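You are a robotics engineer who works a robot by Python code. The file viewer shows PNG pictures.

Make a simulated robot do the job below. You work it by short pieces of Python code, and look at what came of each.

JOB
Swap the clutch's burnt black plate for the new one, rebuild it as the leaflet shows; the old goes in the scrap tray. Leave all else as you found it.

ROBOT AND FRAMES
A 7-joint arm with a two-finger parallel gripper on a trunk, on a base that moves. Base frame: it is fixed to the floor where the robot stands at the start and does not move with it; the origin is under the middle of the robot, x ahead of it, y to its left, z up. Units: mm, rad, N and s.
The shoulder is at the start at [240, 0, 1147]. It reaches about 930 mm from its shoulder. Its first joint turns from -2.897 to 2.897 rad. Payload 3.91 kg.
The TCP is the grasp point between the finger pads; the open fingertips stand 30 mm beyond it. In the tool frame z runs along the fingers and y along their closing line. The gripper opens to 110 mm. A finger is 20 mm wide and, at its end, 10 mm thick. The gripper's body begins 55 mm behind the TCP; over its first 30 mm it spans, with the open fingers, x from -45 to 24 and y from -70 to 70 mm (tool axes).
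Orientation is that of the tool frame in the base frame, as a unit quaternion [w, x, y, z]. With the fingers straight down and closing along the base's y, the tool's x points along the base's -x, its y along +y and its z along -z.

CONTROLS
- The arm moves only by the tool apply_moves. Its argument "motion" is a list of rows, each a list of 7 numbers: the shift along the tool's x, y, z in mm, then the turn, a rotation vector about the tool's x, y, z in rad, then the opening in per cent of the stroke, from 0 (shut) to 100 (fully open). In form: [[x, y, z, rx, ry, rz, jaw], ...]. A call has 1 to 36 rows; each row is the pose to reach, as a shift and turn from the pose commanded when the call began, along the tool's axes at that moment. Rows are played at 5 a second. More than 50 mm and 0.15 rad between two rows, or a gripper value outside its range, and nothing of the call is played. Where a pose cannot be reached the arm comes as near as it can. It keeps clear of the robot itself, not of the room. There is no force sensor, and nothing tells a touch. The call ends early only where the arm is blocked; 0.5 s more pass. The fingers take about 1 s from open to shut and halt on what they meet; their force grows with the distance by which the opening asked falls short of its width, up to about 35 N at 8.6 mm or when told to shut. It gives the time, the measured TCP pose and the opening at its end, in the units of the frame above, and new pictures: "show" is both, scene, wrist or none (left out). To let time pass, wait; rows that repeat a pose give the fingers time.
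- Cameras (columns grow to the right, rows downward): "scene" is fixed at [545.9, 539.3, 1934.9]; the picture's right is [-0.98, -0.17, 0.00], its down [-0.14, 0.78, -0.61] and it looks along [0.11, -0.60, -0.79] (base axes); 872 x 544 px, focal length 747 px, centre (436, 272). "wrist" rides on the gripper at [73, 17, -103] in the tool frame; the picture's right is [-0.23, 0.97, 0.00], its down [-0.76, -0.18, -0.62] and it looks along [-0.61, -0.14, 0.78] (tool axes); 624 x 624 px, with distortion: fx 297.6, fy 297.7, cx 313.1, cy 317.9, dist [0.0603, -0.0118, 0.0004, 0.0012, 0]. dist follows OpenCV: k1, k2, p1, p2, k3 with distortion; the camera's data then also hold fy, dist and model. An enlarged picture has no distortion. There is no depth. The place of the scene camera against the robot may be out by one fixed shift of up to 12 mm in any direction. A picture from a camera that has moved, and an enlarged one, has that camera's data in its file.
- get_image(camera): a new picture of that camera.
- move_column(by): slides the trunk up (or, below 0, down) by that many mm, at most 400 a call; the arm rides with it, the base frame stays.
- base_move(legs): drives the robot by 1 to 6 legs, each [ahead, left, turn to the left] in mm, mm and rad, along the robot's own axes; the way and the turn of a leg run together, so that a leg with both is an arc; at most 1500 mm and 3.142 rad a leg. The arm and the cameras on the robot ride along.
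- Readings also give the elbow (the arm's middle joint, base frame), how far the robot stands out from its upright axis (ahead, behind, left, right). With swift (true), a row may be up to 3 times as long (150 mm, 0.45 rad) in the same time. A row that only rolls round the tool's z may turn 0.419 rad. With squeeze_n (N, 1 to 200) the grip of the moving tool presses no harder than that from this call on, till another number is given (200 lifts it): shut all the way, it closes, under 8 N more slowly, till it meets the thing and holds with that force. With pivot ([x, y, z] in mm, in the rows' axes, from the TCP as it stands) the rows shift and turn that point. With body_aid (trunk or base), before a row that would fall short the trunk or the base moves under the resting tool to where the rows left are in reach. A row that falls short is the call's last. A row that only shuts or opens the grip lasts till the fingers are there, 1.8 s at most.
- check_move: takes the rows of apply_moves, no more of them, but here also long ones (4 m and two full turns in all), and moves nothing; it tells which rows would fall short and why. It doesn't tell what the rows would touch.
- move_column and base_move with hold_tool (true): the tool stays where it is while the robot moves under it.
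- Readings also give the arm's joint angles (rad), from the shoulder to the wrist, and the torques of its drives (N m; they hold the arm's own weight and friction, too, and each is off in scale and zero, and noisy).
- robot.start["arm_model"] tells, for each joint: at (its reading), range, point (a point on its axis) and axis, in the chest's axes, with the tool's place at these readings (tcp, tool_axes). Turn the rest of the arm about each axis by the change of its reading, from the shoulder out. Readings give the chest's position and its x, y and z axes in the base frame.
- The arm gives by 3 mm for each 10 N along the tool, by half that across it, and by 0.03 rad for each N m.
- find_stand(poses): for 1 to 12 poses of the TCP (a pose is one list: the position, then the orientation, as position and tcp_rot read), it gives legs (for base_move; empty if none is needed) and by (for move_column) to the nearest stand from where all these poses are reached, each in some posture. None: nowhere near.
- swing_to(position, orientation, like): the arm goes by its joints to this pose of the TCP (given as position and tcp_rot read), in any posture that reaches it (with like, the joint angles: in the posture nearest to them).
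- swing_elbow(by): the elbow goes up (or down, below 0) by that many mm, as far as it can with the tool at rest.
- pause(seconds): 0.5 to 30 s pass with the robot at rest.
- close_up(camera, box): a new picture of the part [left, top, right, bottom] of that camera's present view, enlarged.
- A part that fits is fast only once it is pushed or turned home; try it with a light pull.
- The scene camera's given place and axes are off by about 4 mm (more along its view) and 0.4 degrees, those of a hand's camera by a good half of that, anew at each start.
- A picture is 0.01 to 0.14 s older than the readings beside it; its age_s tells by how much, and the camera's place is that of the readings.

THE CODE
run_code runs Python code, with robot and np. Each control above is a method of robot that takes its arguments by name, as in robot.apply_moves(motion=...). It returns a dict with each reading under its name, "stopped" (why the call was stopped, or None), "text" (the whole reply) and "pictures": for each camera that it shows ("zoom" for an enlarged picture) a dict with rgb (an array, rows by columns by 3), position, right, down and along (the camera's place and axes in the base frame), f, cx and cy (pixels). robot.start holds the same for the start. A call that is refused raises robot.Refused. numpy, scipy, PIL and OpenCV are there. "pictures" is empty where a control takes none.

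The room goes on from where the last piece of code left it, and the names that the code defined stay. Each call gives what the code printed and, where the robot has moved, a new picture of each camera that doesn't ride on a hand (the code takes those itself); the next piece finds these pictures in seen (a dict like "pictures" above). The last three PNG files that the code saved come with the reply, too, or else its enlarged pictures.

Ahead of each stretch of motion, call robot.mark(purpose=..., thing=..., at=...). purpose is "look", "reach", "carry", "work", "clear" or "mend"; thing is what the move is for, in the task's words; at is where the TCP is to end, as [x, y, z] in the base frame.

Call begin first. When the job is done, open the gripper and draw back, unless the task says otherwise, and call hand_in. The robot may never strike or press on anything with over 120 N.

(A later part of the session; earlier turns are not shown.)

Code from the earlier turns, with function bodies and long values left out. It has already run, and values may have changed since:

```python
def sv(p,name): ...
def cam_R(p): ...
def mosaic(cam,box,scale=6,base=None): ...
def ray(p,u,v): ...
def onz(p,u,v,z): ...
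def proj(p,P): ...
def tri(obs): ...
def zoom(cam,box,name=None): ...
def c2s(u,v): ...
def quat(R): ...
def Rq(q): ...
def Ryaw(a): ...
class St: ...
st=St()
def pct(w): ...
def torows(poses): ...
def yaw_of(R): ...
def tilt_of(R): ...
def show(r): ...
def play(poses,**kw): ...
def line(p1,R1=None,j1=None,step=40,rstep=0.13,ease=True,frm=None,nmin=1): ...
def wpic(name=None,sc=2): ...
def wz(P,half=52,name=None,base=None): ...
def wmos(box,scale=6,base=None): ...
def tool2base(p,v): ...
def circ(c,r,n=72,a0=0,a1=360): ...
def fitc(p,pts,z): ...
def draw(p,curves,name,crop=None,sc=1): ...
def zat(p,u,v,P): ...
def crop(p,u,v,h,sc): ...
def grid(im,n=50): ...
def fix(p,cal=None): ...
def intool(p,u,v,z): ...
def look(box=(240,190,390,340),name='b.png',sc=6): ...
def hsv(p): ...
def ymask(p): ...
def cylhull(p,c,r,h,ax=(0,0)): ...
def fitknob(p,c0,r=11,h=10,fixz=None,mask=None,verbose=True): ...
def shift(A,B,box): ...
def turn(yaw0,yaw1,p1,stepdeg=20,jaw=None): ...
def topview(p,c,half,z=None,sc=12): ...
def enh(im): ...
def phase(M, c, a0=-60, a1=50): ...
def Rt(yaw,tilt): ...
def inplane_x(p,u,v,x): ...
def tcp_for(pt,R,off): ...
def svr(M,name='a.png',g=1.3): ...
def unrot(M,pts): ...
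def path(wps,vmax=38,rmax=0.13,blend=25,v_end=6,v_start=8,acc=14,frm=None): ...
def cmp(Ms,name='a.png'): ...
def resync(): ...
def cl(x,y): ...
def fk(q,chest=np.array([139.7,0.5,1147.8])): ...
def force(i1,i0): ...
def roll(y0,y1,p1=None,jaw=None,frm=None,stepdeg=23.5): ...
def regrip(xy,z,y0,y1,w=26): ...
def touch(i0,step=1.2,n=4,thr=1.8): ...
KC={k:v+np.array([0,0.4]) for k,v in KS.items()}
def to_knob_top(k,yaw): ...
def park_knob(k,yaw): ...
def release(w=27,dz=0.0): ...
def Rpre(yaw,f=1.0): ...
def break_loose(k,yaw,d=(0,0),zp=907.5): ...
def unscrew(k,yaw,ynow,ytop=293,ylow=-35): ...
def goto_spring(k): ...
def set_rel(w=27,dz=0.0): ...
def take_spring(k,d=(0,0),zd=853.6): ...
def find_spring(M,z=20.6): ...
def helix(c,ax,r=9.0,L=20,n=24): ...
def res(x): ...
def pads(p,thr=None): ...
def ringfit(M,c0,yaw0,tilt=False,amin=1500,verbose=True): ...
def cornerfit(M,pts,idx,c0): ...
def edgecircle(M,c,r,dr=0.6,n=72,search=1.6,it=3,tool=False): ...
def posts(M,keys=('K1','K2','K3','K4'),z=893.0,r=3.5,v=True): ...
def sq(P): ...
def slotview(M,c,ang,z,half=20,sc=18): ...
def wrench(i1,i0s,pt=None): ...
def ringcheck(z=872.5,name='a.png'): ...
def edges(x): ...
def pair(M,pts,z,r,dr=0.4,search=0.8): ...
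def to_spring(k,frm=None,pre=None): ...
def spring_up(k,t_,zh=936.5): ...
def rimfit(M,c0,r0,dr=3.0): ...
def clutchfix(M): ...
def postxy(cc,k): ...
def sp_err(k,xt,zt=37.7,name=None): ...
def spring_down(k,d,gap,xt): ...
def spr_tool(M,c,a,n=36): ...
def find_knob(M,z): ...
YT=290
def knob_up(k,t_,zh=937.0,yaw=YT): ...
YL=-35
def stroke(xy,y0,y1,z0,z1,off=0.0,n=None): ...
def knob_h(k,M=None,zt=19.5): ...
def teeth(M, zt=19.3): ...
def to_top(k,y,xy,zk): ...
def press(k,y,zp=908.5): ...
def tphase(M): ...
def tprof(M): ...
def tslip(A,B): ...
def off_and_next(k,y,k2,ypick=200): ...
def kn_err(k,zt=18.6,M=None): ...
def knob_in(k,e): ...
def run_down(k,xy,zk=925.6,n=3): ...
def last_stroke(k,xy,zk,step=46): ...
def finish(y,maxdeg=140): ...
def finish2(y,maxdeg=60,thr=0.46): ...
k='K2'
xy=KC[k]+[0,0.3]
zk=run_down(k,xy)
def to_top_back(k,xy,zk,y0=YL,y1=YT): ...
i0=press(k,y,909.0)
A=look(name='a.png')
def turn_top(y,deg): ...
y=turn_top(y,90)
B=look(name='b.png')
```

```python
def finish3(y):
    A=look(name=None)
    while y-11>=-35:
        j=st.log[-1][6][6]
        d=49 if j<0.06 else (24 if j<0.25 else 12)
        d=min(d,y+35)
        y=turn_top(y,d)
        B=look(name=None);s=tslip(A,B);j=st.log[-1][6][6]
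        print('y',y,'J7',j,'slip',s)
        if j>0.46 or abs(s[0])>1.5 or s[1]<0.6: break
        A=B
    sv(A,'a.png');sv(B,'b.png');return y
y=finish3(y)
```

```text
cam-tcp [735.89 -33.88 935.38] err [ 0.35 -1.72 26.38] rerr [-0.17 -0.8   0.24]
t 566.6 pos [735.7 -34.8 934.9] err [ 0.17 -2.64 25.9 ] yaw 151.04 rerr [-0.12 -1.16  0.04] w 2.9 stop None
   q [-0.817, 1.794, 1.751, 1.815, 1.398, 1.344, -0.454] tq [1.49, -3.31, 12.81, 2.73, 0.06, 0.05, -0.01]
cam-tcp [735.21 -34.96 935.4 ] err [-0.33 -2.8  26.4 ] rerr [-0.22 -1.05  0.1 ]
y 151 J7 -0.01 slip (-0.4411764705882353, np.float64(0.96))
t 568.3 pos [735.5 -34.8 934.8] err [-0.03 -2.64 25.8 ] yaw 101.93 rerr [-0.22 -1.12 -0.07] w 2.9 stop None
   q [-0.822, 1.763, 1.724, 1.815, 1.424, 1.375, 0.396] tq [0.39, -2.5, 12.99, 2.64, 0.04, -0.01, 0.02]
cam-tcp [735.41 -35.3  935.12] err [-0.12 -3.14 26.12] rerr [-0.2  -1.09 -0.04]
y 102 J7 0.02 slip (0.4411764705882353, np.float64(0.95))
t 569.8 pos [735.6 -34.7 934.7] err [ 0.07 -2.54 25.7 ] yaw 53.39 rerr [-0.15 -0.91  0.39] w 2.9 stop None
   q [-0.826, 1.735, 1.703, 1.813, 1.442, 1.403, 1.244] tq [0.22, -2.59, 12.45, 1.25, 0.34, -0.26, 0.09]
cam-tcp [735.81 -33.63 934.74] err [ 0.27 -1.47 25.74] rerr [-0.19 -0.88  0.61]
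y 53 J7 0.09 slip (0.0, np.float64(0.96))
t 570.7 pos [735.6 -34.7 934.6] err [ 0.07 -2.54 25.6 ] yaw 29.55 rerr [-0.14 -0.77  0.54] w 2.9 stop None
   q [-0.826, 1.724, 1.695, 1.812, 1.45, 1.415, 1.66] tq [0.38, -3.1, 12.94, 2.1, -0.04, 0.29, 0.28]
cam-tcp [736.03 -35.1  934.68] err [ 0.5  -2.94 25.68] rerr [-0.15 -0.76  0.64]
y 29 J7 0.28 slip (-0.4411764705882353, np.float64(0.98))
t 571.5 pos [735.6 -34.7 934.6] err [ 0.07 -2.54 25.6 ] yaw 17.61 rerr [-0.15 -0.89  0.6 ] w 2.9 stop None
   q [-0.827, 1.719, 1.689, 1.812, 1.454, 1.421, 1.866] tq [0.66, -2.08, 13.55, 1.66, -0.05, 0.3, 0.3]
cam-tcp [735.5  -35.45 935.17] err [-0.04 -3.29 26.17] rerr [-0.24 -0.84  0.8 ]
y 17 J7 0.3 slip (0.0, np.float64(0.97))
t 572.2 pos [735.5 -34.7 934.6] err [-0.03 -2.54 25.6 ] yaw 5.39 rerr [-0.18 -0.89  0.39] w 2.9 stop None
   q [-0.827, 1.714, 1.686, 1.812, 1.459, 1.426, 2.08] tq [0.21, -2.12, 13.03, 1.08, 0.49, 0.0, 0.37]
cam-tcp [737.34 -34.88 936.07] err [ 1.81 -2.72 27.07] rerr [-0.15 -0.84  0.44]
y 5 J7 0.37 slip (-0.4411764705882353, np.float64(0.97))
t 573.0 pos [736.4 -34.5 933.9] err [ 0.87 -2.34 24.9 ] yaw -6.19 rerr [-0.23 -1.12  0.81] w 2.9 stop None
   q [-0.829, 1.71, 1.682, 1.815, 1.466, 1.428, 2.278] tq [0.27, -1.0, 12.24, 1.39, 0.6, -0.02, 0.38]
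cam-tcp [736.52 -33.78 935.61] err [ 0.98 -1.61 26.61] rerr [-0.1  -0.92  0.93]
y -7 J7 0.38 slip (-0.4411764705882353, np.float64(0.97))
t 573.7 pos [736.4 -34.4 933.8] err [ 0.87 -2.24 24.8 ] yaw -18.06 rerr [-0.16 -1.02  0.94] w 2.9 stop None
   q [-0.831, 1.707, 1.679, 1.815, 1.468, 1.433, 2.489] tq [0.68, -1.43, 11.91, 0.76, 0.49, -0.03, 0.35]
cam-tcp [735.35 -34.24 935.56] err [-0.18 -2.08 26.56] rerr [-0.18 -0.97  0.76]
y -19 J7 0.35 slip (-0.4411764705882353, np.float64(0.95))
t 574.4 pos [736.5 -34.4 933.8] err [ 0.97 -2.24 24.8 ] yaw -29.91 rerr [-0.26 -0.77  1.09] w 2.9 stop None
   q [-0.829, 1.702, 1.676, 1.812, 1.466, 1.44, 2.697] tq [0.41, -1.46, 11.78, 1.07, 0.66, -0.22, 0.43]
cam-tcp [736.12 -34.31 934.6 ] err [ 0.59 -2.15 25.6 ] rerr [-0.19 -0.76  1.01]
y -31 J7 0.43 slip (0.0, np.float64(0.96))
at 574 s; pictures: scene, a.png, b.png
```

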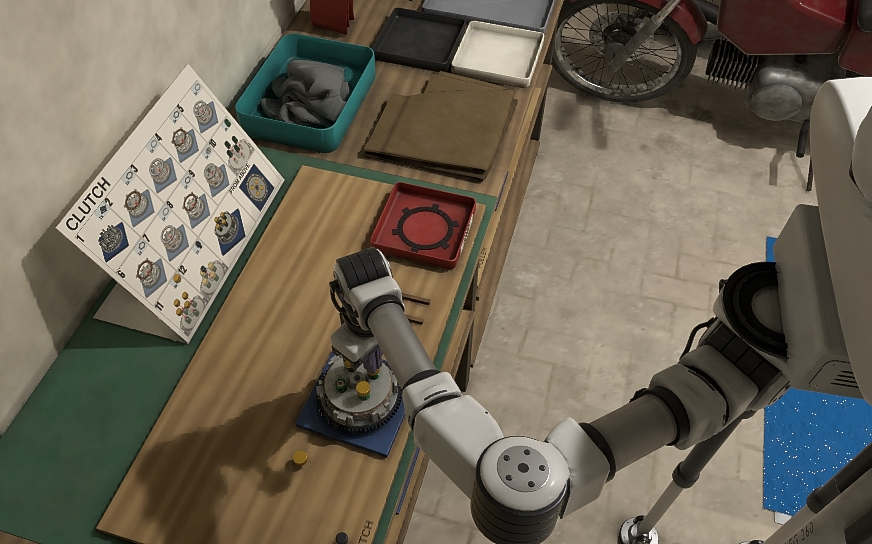

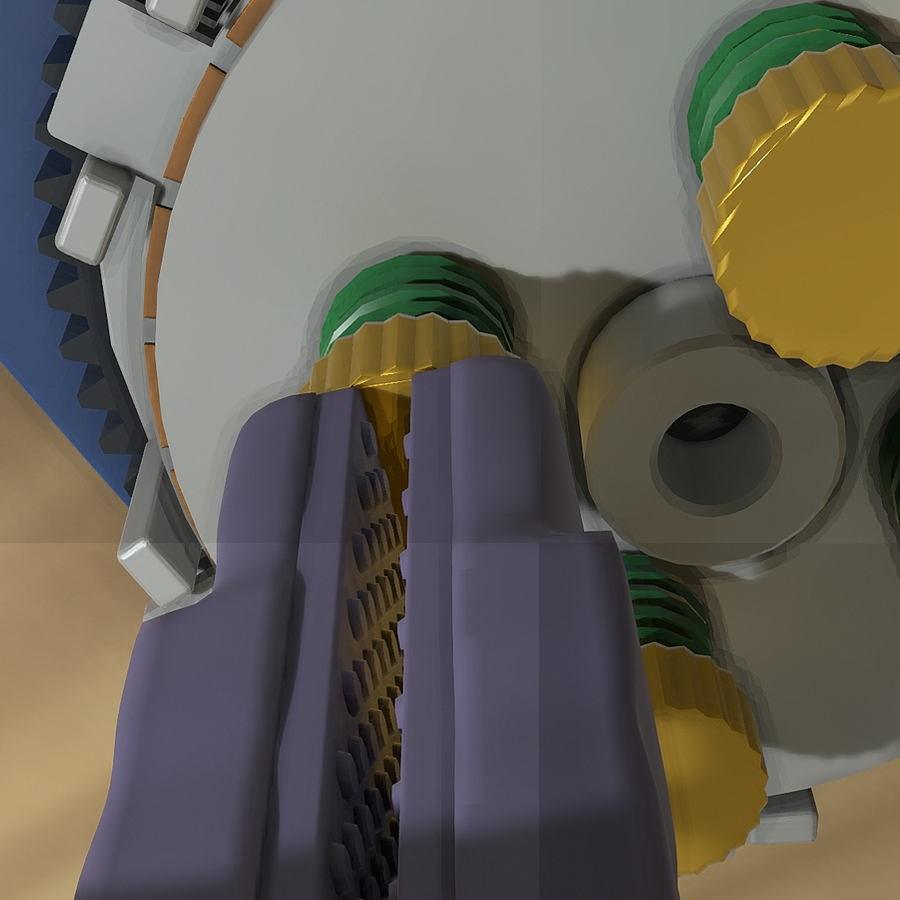

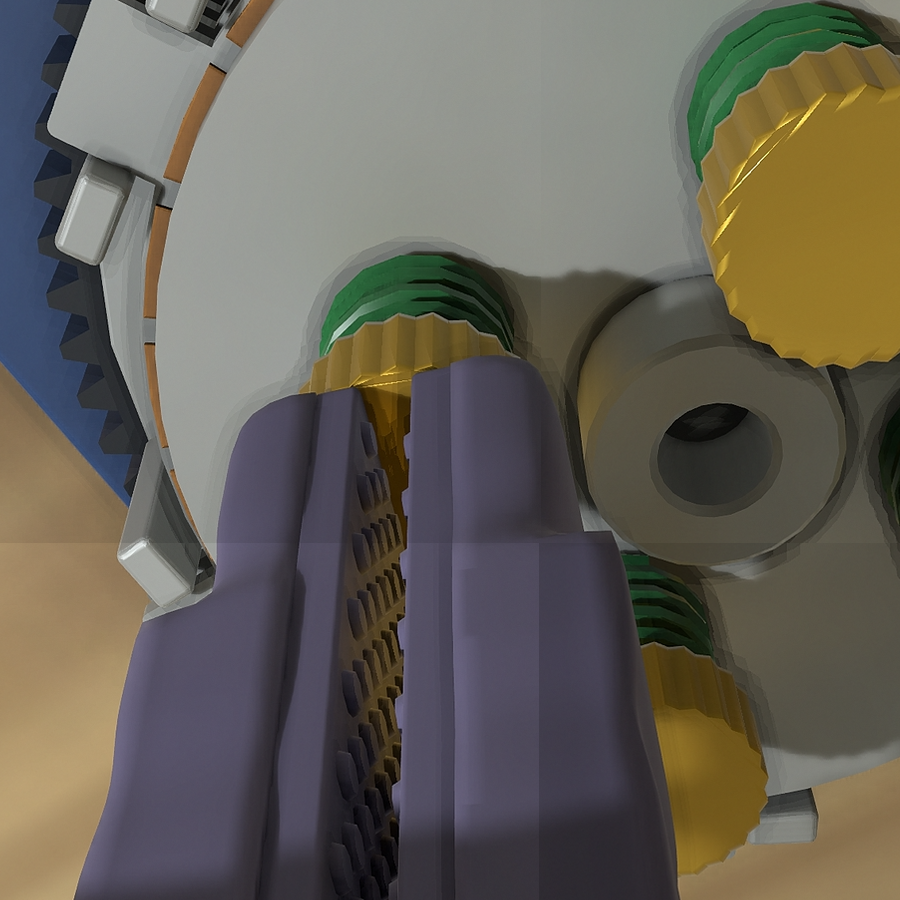

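```python
for yy in (-38,-40,-41):
    ps=[(st.p.copy(),Rpre(y+(yy-y)*f),st.jaw) for f in (0.5,1)]
    print(yy,robot.check_move(motion=torows(ps))['text'][:300])
print(robot.start['arm_model'][6] if isinstance(robot.start['arm_model'],list) else robot.start['arm_model'])
```

```text
-38 every row is in reach
-40 every row is in reach
-41 every row is in reach
{'at': [0.159, 1.75528, 1.02189, 2.28464, 1.05575, 1.84115, 0.57526], 'range': [[-2.86234, 2.86234], [-1.15192, 2.16421], [-2.56563, 2.56563], [0.03491, 2.56563], [-2.86234, 2.86234], [-2.00713, 2.00713], [-3.00197, 3.00197]], 'point': [[100.0, 0.0, 100.0], [100.0, 0.0, 0.0], [204.8, -16.8, 19.8], [441.3, -85.2, 84.1], [368.7, -168.7, 131.7], [170.7, -296.9, 197.2], [170.6, -296.9, 127.2]], 'axis': [[0.0, 0.0, -1.0], [-0.1583, -0.9874, 0.0], [0.9706, -0.1556, 0.1835], [0.072, -0.5399, -0.8386], [-0.809, -0.5234, 0.2675], [0.5431, -0.8396, -0.0002], [-0.0006, -0.0001, -1.0]], 'slides': [False, False, False, False, False, False, False], 'tcp': [170.6, -296.9, -7.8], 'tool_axes': [[-1.0, 0.001, 0.0006], [0.001, 1.0, -0.0001], [-0.0006, -0.0001, -1.0]]}
at 574 s; pictures: scene
```

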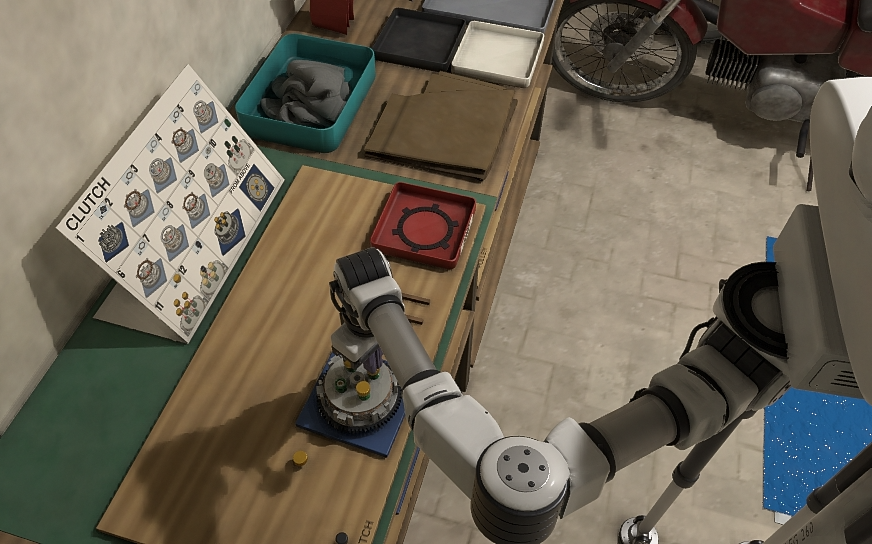

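```python
A=look(name='a.png')
y=turn_top(y,11)
B=look(name='b.png');print(y,st.log[-1][6][6],tslip(A,B))
```

```text
cam-tcp [736.12 -34.31 934.6 ] err [ 0.59 -2.15 25.6 ] rerr [-0.19 -0.76  1.01]
t 575.3 pos [736.  -34.2 933.8] err [ 0.47 -2.04 24.8 ] yaw -41.11 rerr [-0.25 -1.02  0.89] w 2.8 stop None
   q [-0.833, 1.698, 1.672, 1.815, 1.471, 1.44, 2.892] tq [-0.23, -1.3, 11.49, 0.34, 1.14, -0.45, 0.46]
cam-tcp [735.35 -32.43 935.51] err [-0.18 -0.27 26.51] rerr [-0.24 -0.9   0.87]
-42 0.46 (2.6470588235294117, np.float64(0.94))
at 575 s; pictures: scene, a.png, b.png
```

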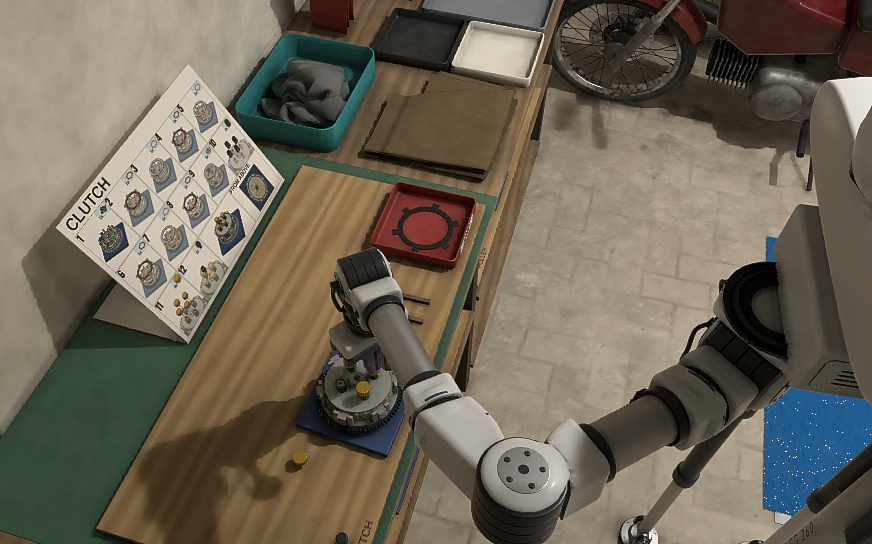

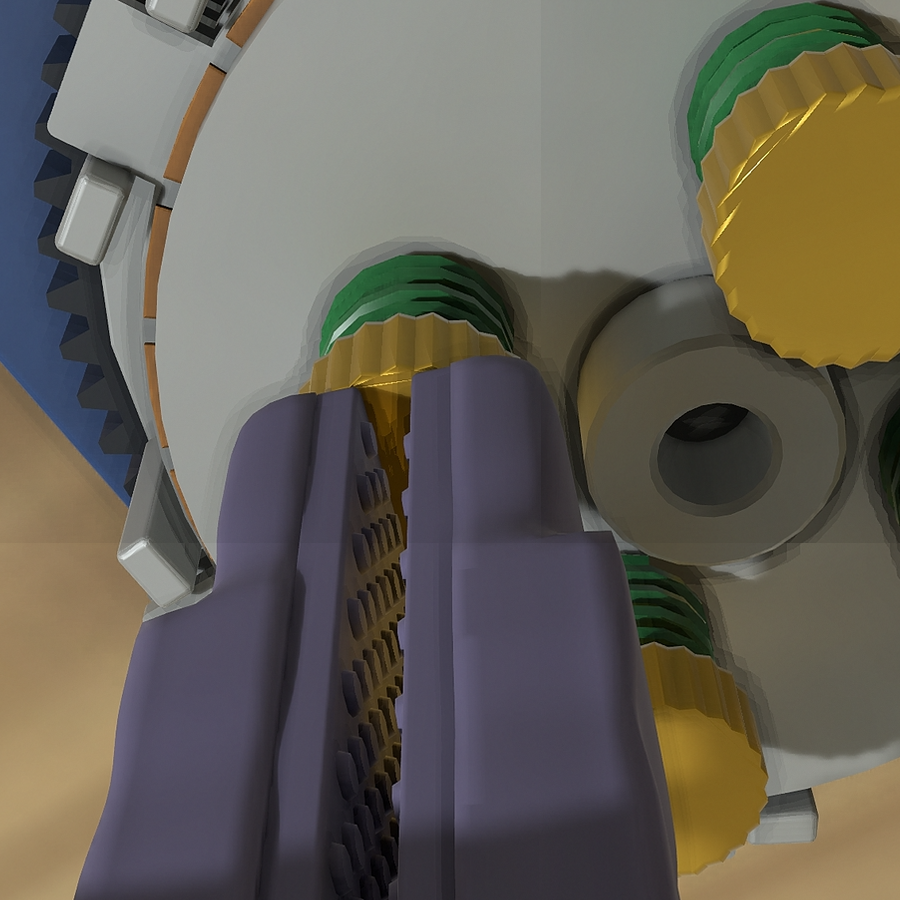

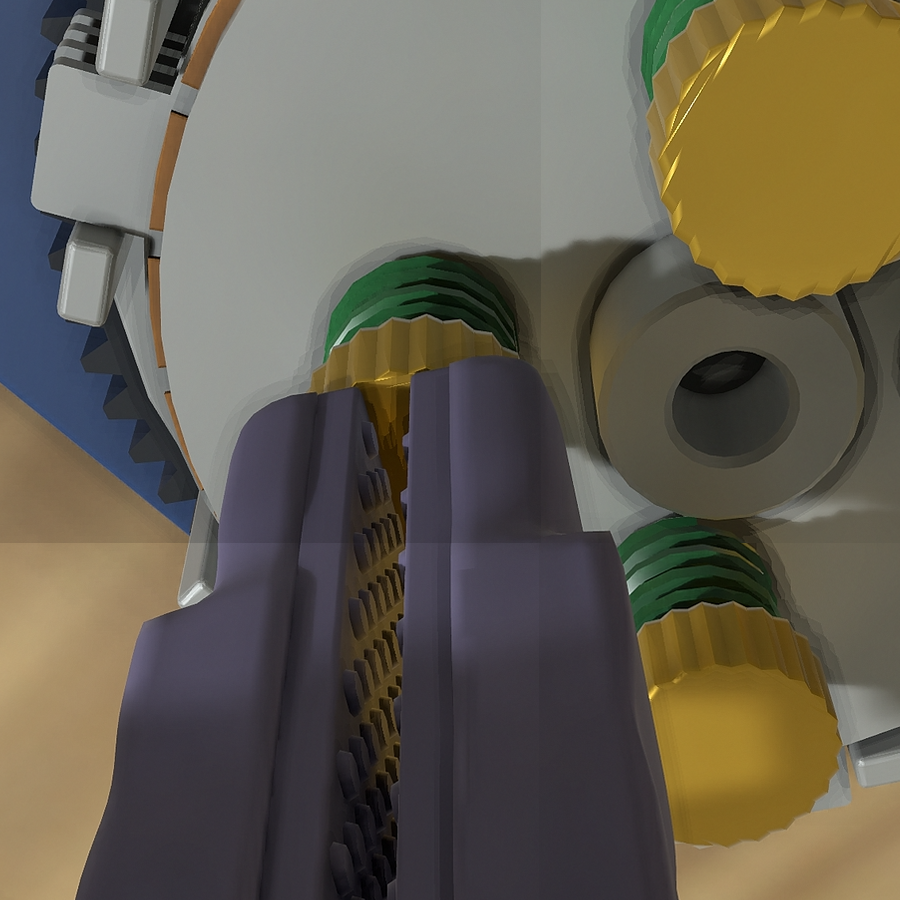

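```python
t_=off_and_next('K2',y,'K4',ypick=150);print(t_)
```

```text
t 576.5 pos [735.4 -35.3 937.6] err [-0.9 -1.9  0.1] yaw -41.47 rerr [-0.04 -0.11 -0.27] w 3.3 stop None
   q [-0.836, 1.709, 1.663, 1.82, 1.461, 1.447, 2.892] tq [0.44, 14.01, -9.32, -0.65, 0.06, 0.01, 0.02]
t 581.9 pos [824.6 104.4 850.4] err [-0.4 -0.6 -1.2] yaw 149.73 rerr [-0.36 -0.02 -0.27] w 29.0 stop None
   q [-0.827, 1.677, 1.92, 1.382, 1.388, 1.248, 0.023] tq [1.09, 17.51, -8.43, -1.68, 0.11, -0.07, 0.01]
cam-tcp [825.   104.7  850.82] err [ 0.   -0.3  -0.78] rerr [-0.43  0.   -0.15]
knob px 413.0 544.5 w 284 tool [ 1.54  0.47 18.6 ]
[ 1.53605666  0.47178814 18.6       ]
at 582 s; pictures: scene, b.png
```

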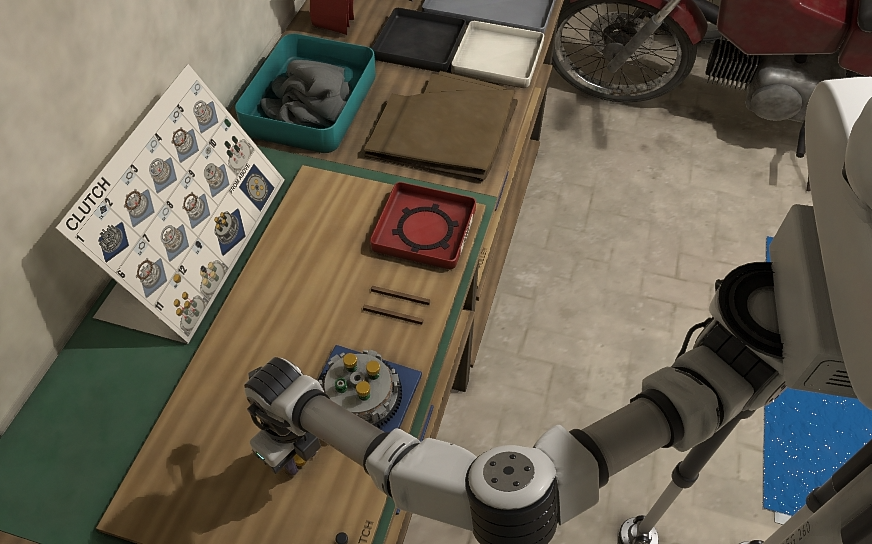

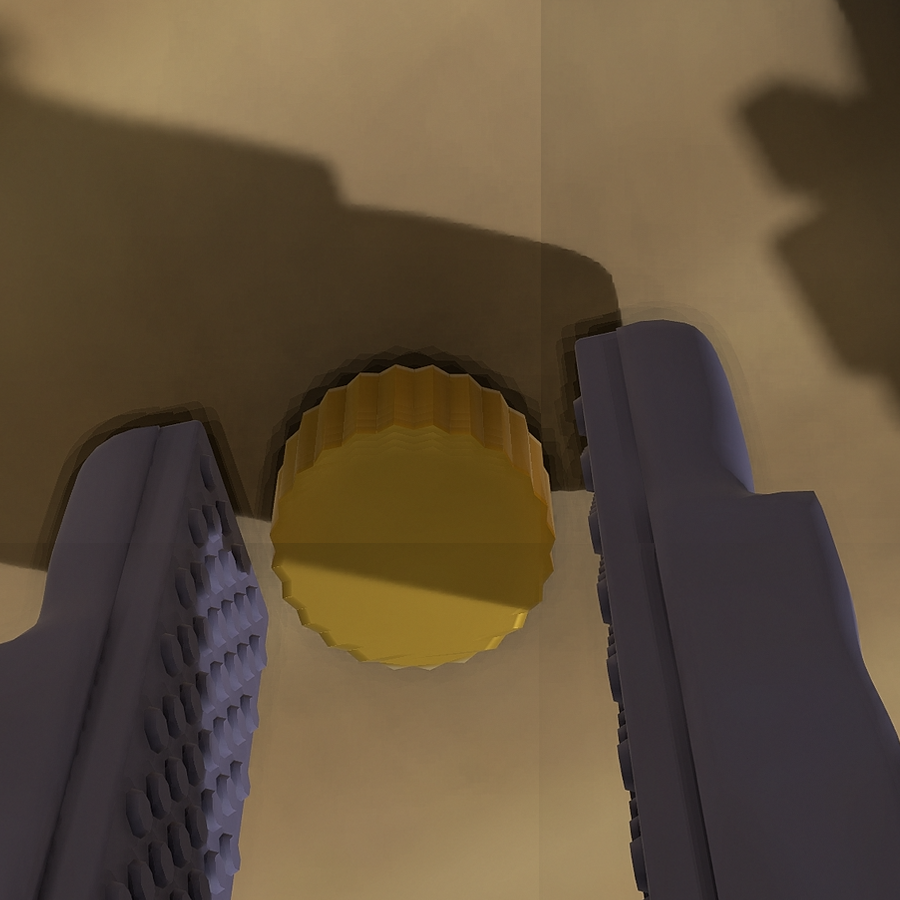

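```python
k='K4'
knob_up(k,t_-[0.8,0,0])
e,h,M,t0=kn_err(k);sv(M,'a.png')
```

```text
t 582.8 pos [824.8 103.3 850.5] err [-0.47 -1.   -1.1 ] yaw 149.73 rerr [ 0.14  0.08 -0.27] w 20.5 stop None
   q [-0.822, 1.679, 1.925, 1.382, 1.391, 1.25, 0.017] tq [0.76, 17.88, -8.82, -1.58, -0.01, -0.01, -0.04]
t 587.1 pos [781.2  -2.9 935.7] err [-0.7 -0.9 -1.3] yaw -70.05 rerr [-0.29 -0.22 -0.05] w 20.5 stop None
   q [-0.766, 1.908, 1.897, 1.651, 1.239, 1.23, -2.69] tq [0.33, 15.92, -8.56, -2.21, 0.05, 0.0, -0.01]
cam-tcp [780.65  -3.05 936.6 ] err [-1.25 -1.05 -0.4 ] rerr [-0.36 -0.13  0.  ]
plate centre [758.68 -18.97 874.29] n 114
knob px 552.0 849.5 w 268 tool [ 1.3  -0.46 18.6 ]
knob-post [-0.82  0.02] top over plate 43.71
at 587 s; pictures: scene, a.png
```

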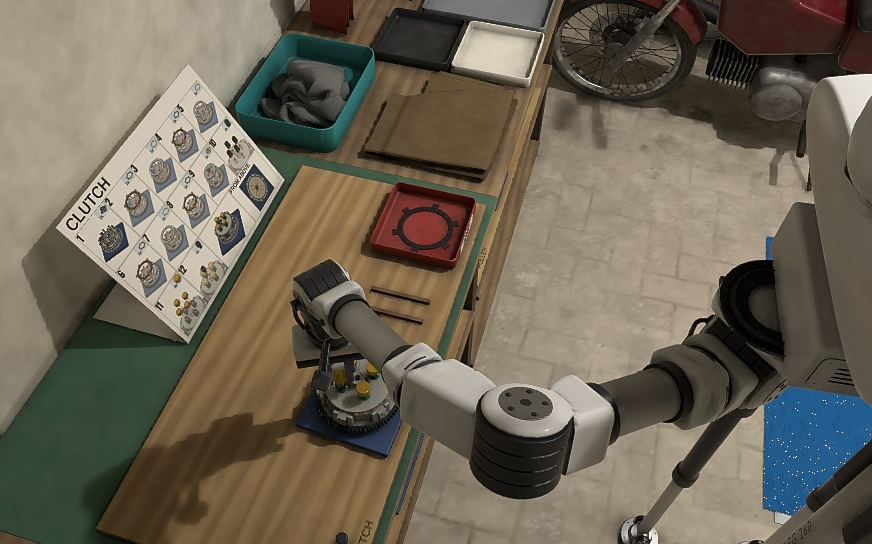

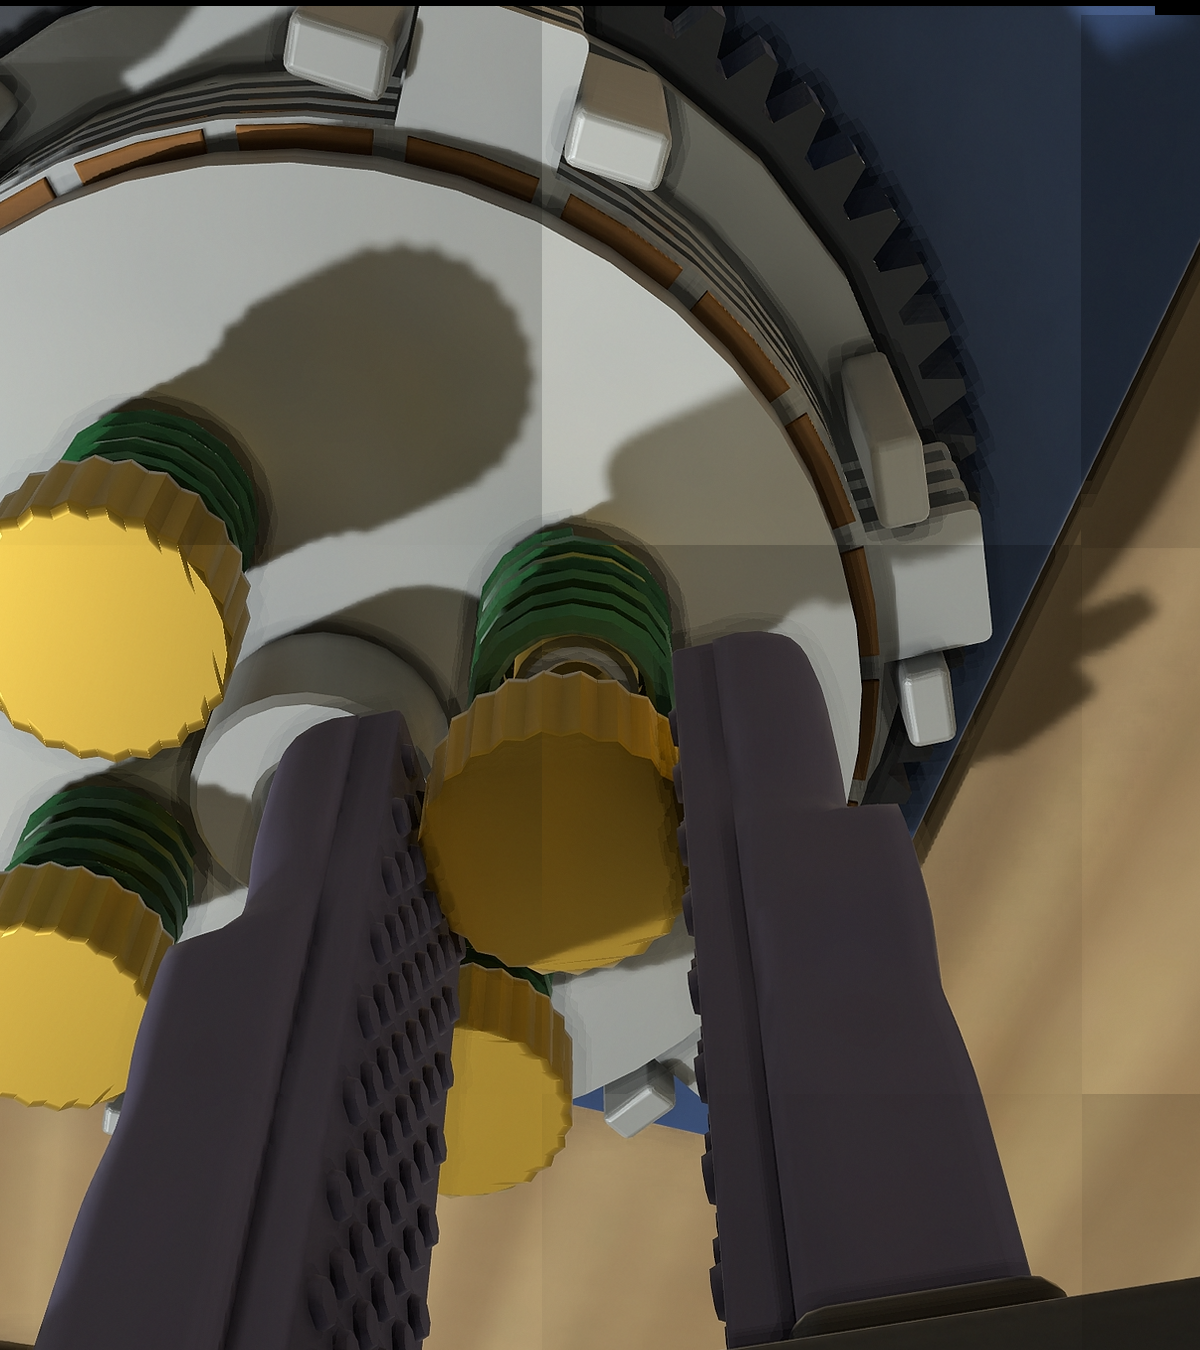

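```python
xy,F,h,e,t1=knob_in(k,e);print(xy,t0,t1)
```

```text
t 588.3 pos [782.1  -3.2 928.1] err [-0.29 -1.19 -0.3 ] yaw -70.21 rerr [-0.38 -0.15 -0.21] w 20.5 stop None
   q [-0.761, 1.895, 1.911, 1.646, 1.251, 1.22, -2.69] tq [1.13, 16.48, -8.91, -2.05, 0.05, -0.09, -0.09]
[ 0.2 -0.5  0.8]
cam-tcp [781.39  -1.96 925.83] err [-1.    0.05 -2.57] rerr [-0.24 -0.1  -0.16]
plate centre [758.41 -18.29 872.61] n 106
knob px 552.5 849.5 w 267 tool [ 1.29 -0.42 18.6 ]
knob-post [0.19 0.47] top over plate 34.63
[782.39221621  -2.01340368] [ 1.2954431  -0.45665209 18.6       ] [ 1.28666034 -0.41926696 18.6       ]
at 588 s; pictures: scene, a.png
```

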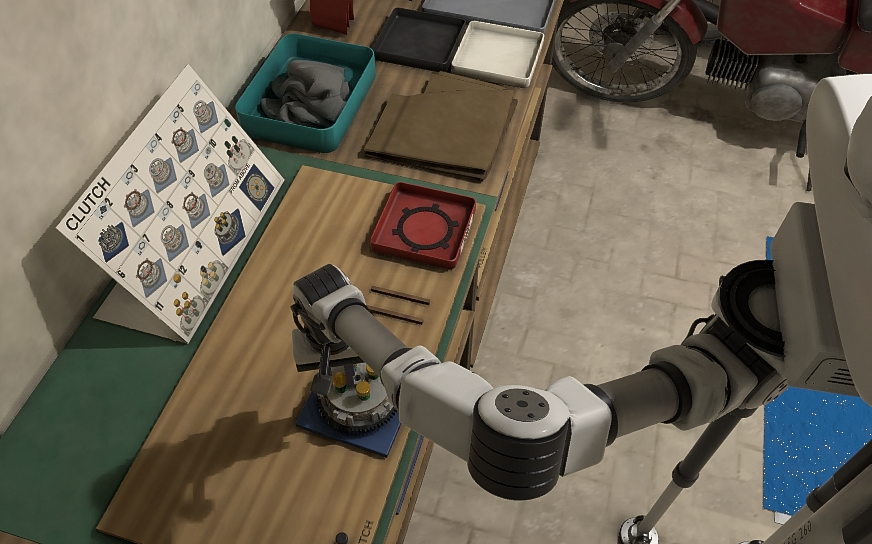

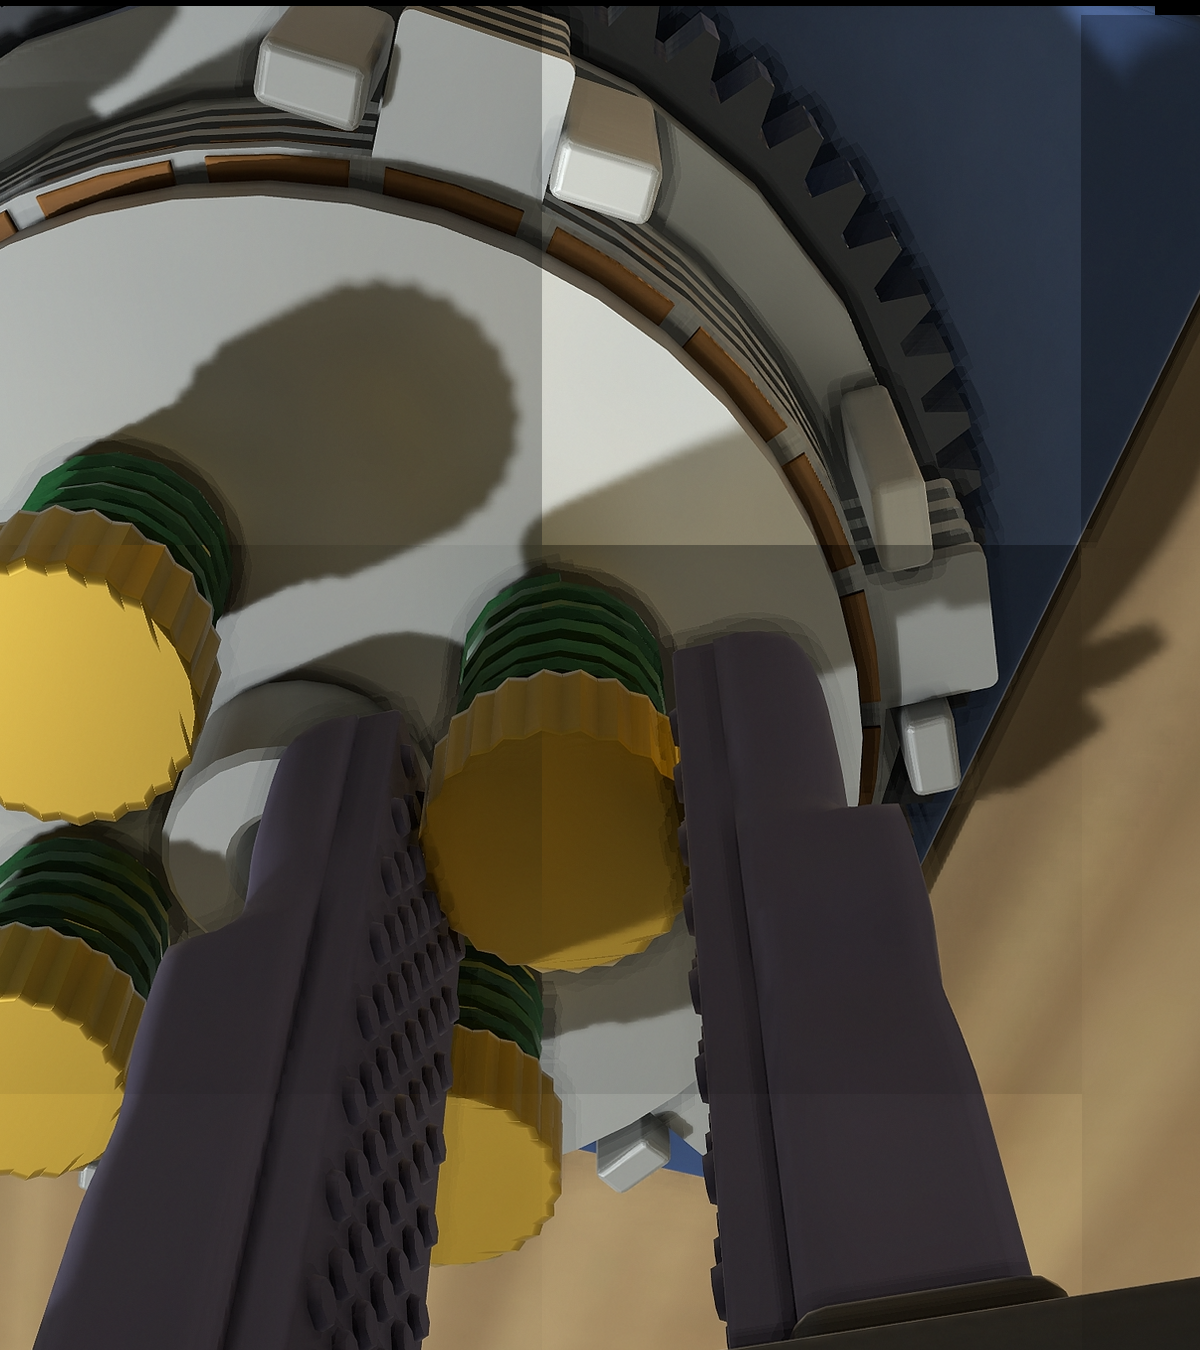

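```python
z0=st.p[2]-(h-33.2)-1.5;xy=KC[k]+[0,0.3];print(z0)
robot.mark(purpose='work',thing='knob of the clutch',at=[float(xy[0]),float(xy[1]),float(z0-3)])
i0=len(st.log)-1
play([(np.array([*xy,z]),st.R,0) for z in ((st.p[2]+z0)/2,z0)])
F=force(-1,i0)[0];print(F)
e,h,M,t=kn_err(k)
if F[2]>-8 and h<34.2:
    play(stroke(xy,YT,YL,z0,z0-0.6))
    h,M=knob_h(k);print('J7',st.log[-1][6][6])
sv(M,'a.png')
```

```text
925.4723661067976
t 588.8 pos [782.   -3.2 928.1] err [ 0.1  -1.5   2.63] yaw -70.21 rerr [-0.29 -0.22 -0.21] w 20.5 stop None
   q [-0.759, 1.894, 1.913, 1.644, 1.251, 1.218, -2.69] tq [0.87, 13.34, -6.87, -2.12, 0.12, -0.23, -0.07]
[ 1.  -0.  -6.8]
cam-tcp [781.39  -1.94 925.83] err [-0.51 -0.24  0.36] rerr [-0.23 -0.16 -0.17]
plate centre [758.41 -18.28 872.8 ] n 105
knob px 553.5 847.5 w 269 tool [ 1.44 -0.3  18.6 ]
knob-post [0.15 0.62] top over plate 34.43
at 589 s; pictures: scene, a.png
```

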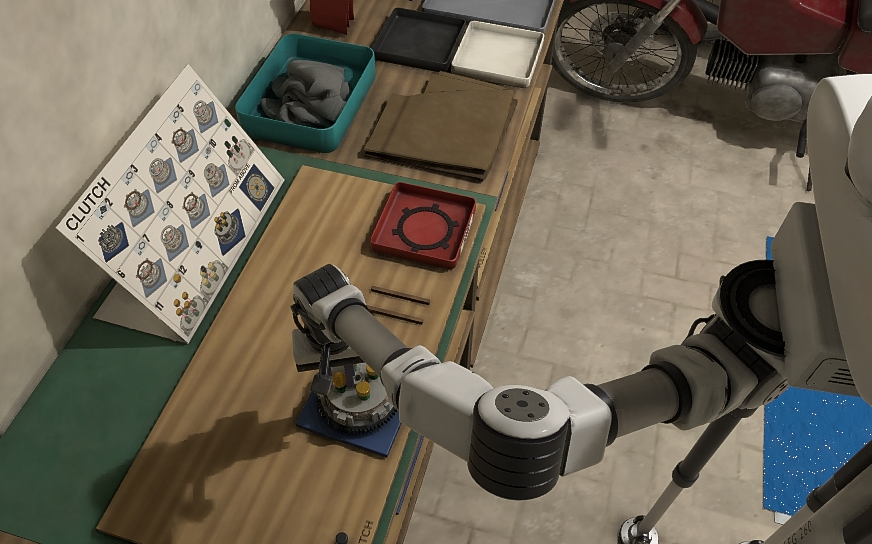

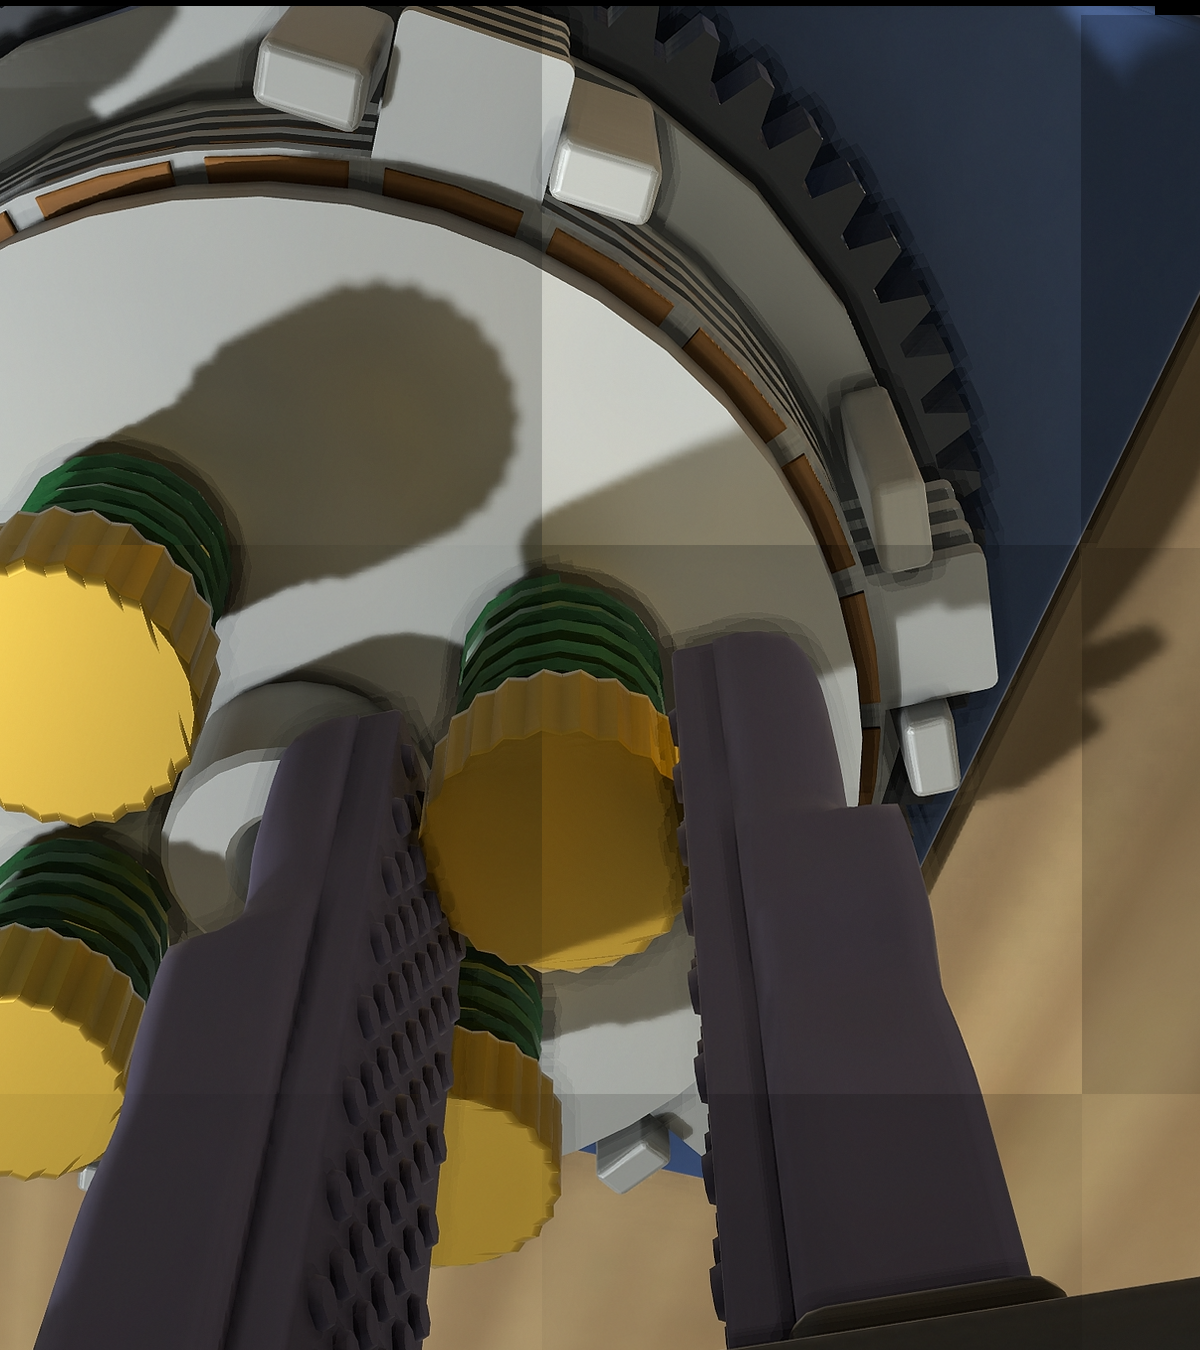

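```python
play(stroke(xy,YT,YL,z0,z0-0.6))
h,M=knob_h(k);print('J7',st.log[-1][6][6]);e,h2,M,t=kn_err(k,M=M);sv(M,'a.png')
```

```text
t 592.1 pos [781.2  -2.5 926.5] err [-0.7  -0.8   1.63] yaw -35.02 rerr [ 0.07 -0.14 -0.02] w 20.5 stop None
   q [-0.812, 1.658, 1.674, 1.644, 1.492, 1.463, 2.93] tq [0.96, 13.53, -8.02, 0.23, -0.28, 0.29, -0.02]
cam-tcp [781.24  -2.17 926.18] err [-0.66 -0.47  1.3 ] rerr [ 0.11 -0.1   0.05]
plate centre [758.38 -18.5  873.73] n 103
K4 top over plate 31.82 tool z 20.63
J7 -0.02
plate centre [758.38 -18.5  873.73] n 103
knob px 553.0 847.5 w 270 tool [ 1.45 -0.34 18.6 ]
knob-post [-0.16  0.6 ] top over plate 33.84
at 592 s; pictures: scene, a.png
```

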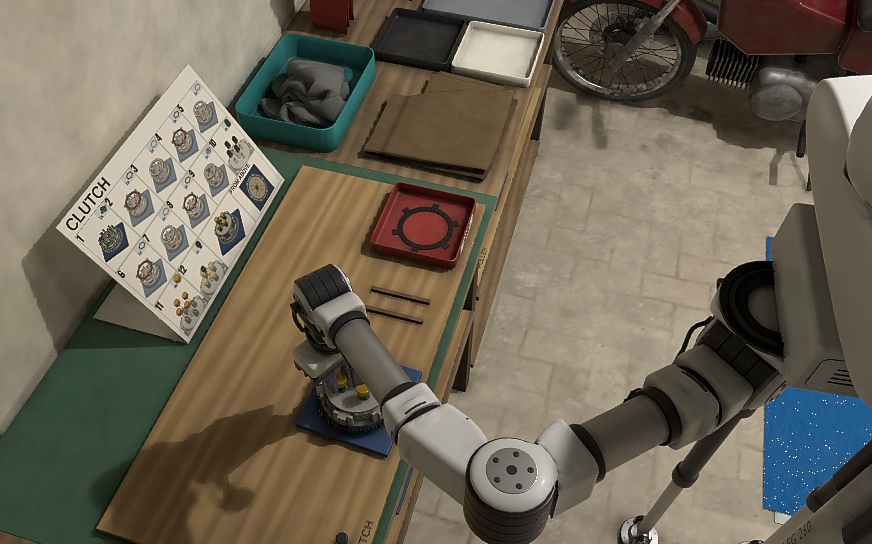

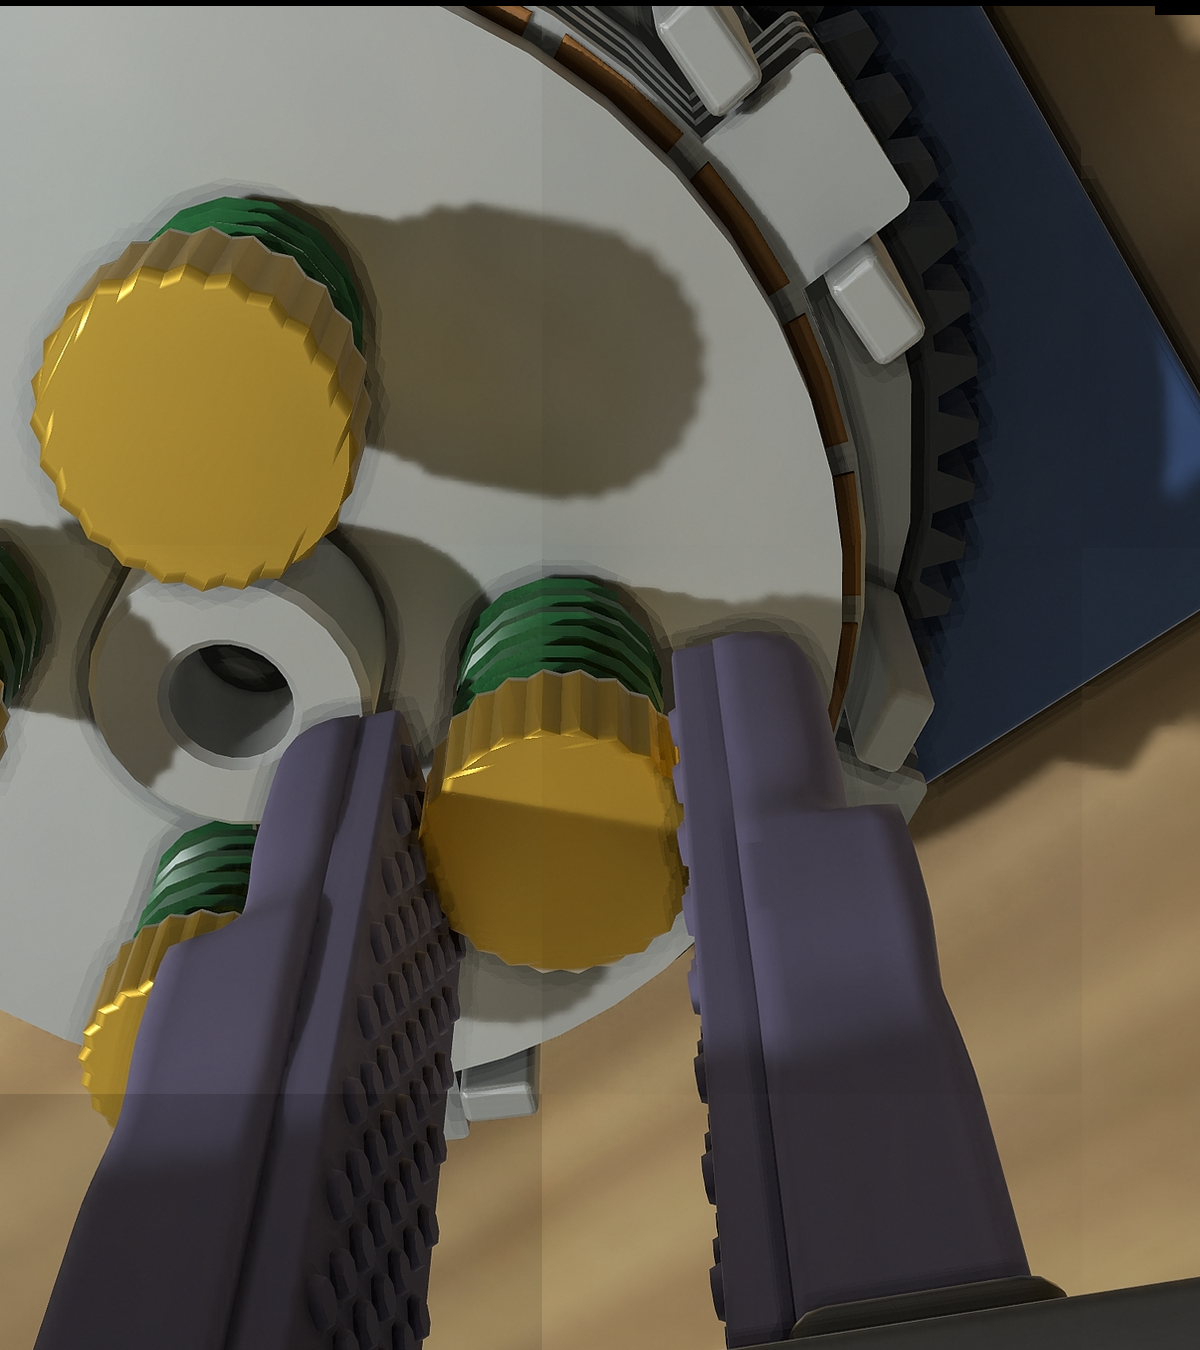

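```python
YT=294
print(robot.check_move(motion=torows(regrip(xy,925.6,YL,YT)))['text'][:200])
zk=run_down(k,xy);print(zk)
```

```text
would fall short: row 10, 11, 12, 13, 14, 15, 16, 17 (row 10: joint 7 at its end (1 is at the shoulder); short by 0.0 mm and 2.915 rad; another posture of the arm reaches the last pose; with body_aid 
t 596.7 pos [781.9  -2.2 924.8] err [ 0.  -0.5 -0.8] yaw -66.01 rerr [ 0.03 -0.16 -0.01] w 20.5 stop None
   q [-0.763, 1.885, 1.904, 1.648, 1.267, 1.227, -2.768] tq [0.73, 15.18, -8.5, -1.41, -0.16, 0.14, -0.06]
t 600.5 pos [781.9  -2.1 923.4] err [ 0.   -0.4  -1.48] yaw -35.17 rerr [-0.14 -0.07 -0.17] w 20.5 stop None
   q [-0.815, 1.655, 1.676, 1.646, 1.496, 1.459, 2.932] tq [0.07, 17.71, -11.77, -0.41, -0.03, -0.06, -0.1]
cam-tcp [781.94  -2.27 923.9 ] err [ 0.04 -0.57 -0.98] rerr [-0.12 -0.1  -0.06]
plate centre [759.53 -19.11 873.85] n 104
K4 top over plate 30.91 tool z 19.14
J7 -0.1
t 605.2 pos [780.9  -2.3 924.5] err [-1.   -0.6  -0.38] yaw -65.92 rerr [-0.12 -0.19  0.08] w 20.5 stop None
   q [-0.761, 1.89, 1.909, 1.648, 1.264, 1.223, -2.77] tq [0.93, 15.07, -8.58, -1.41, -0.17, 0.23, -0.05]
t 608.6 pos [782.2  -2.6 924.1] err [ 0.3  -0.9  -0.06] yaw -35.38 rerr [ 0.14  0.07 -0.38] w 20.5 stop None
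   q [-0.812, 1.655, 1.676, 1.642, 1.494, 1.461, 2.934] tq [0.77, 17.02, -10.66, -0.66, 0.19, -0.05, 0.02]
cam-tcp [781.96  -2.51 924.27] err [ 0.06 -0.81  0.11] rerr [ 0.12  0.02 -0.13]
plate centre [759.23 -18.98 873.84] n 104
K4 top over plate 30.19 tool z 20.24
J7 0.02
t 613.0 pos [781.4  -2.5 924.9] err [-0.5  -0.8   0.74] yaw -65.92 rerr [ 0.03 -0.16  0.08] w 20.5 stop None
   q [-0.764, 1.881, 1.897, 1.648, 1.274, 1.234, -2.775] tq [0.81, 14.9, -8.63, -1.54, -0.19, 0.17, 0.02]
t 616.7 pos [780.7  -1.5 923.5] err [-1.2   0.2   0.06] yaw -35.17 rerr [-0.03 -0.11 -0.17] w 20.5 stop None
   q [-0.815, 1.653, 1.674, 1.646, 1.496, 1.461, 2.929] tq [2.29, 13.95, -8.91, -0.21, -0.01, -0.53, -0.1]
cam-tcp [782.17  -2.57 922.96] err [ 0.27 -0.87 -0.48] rerr [-0.14 -0.13  0.11]
plate centre [759.93 -19.56 873.31] n 105
K4 top over plate 28.87 tool z 20.77
J7 -0.1
923.4399999999999
at 617 s; pictures: scene, a.png
```

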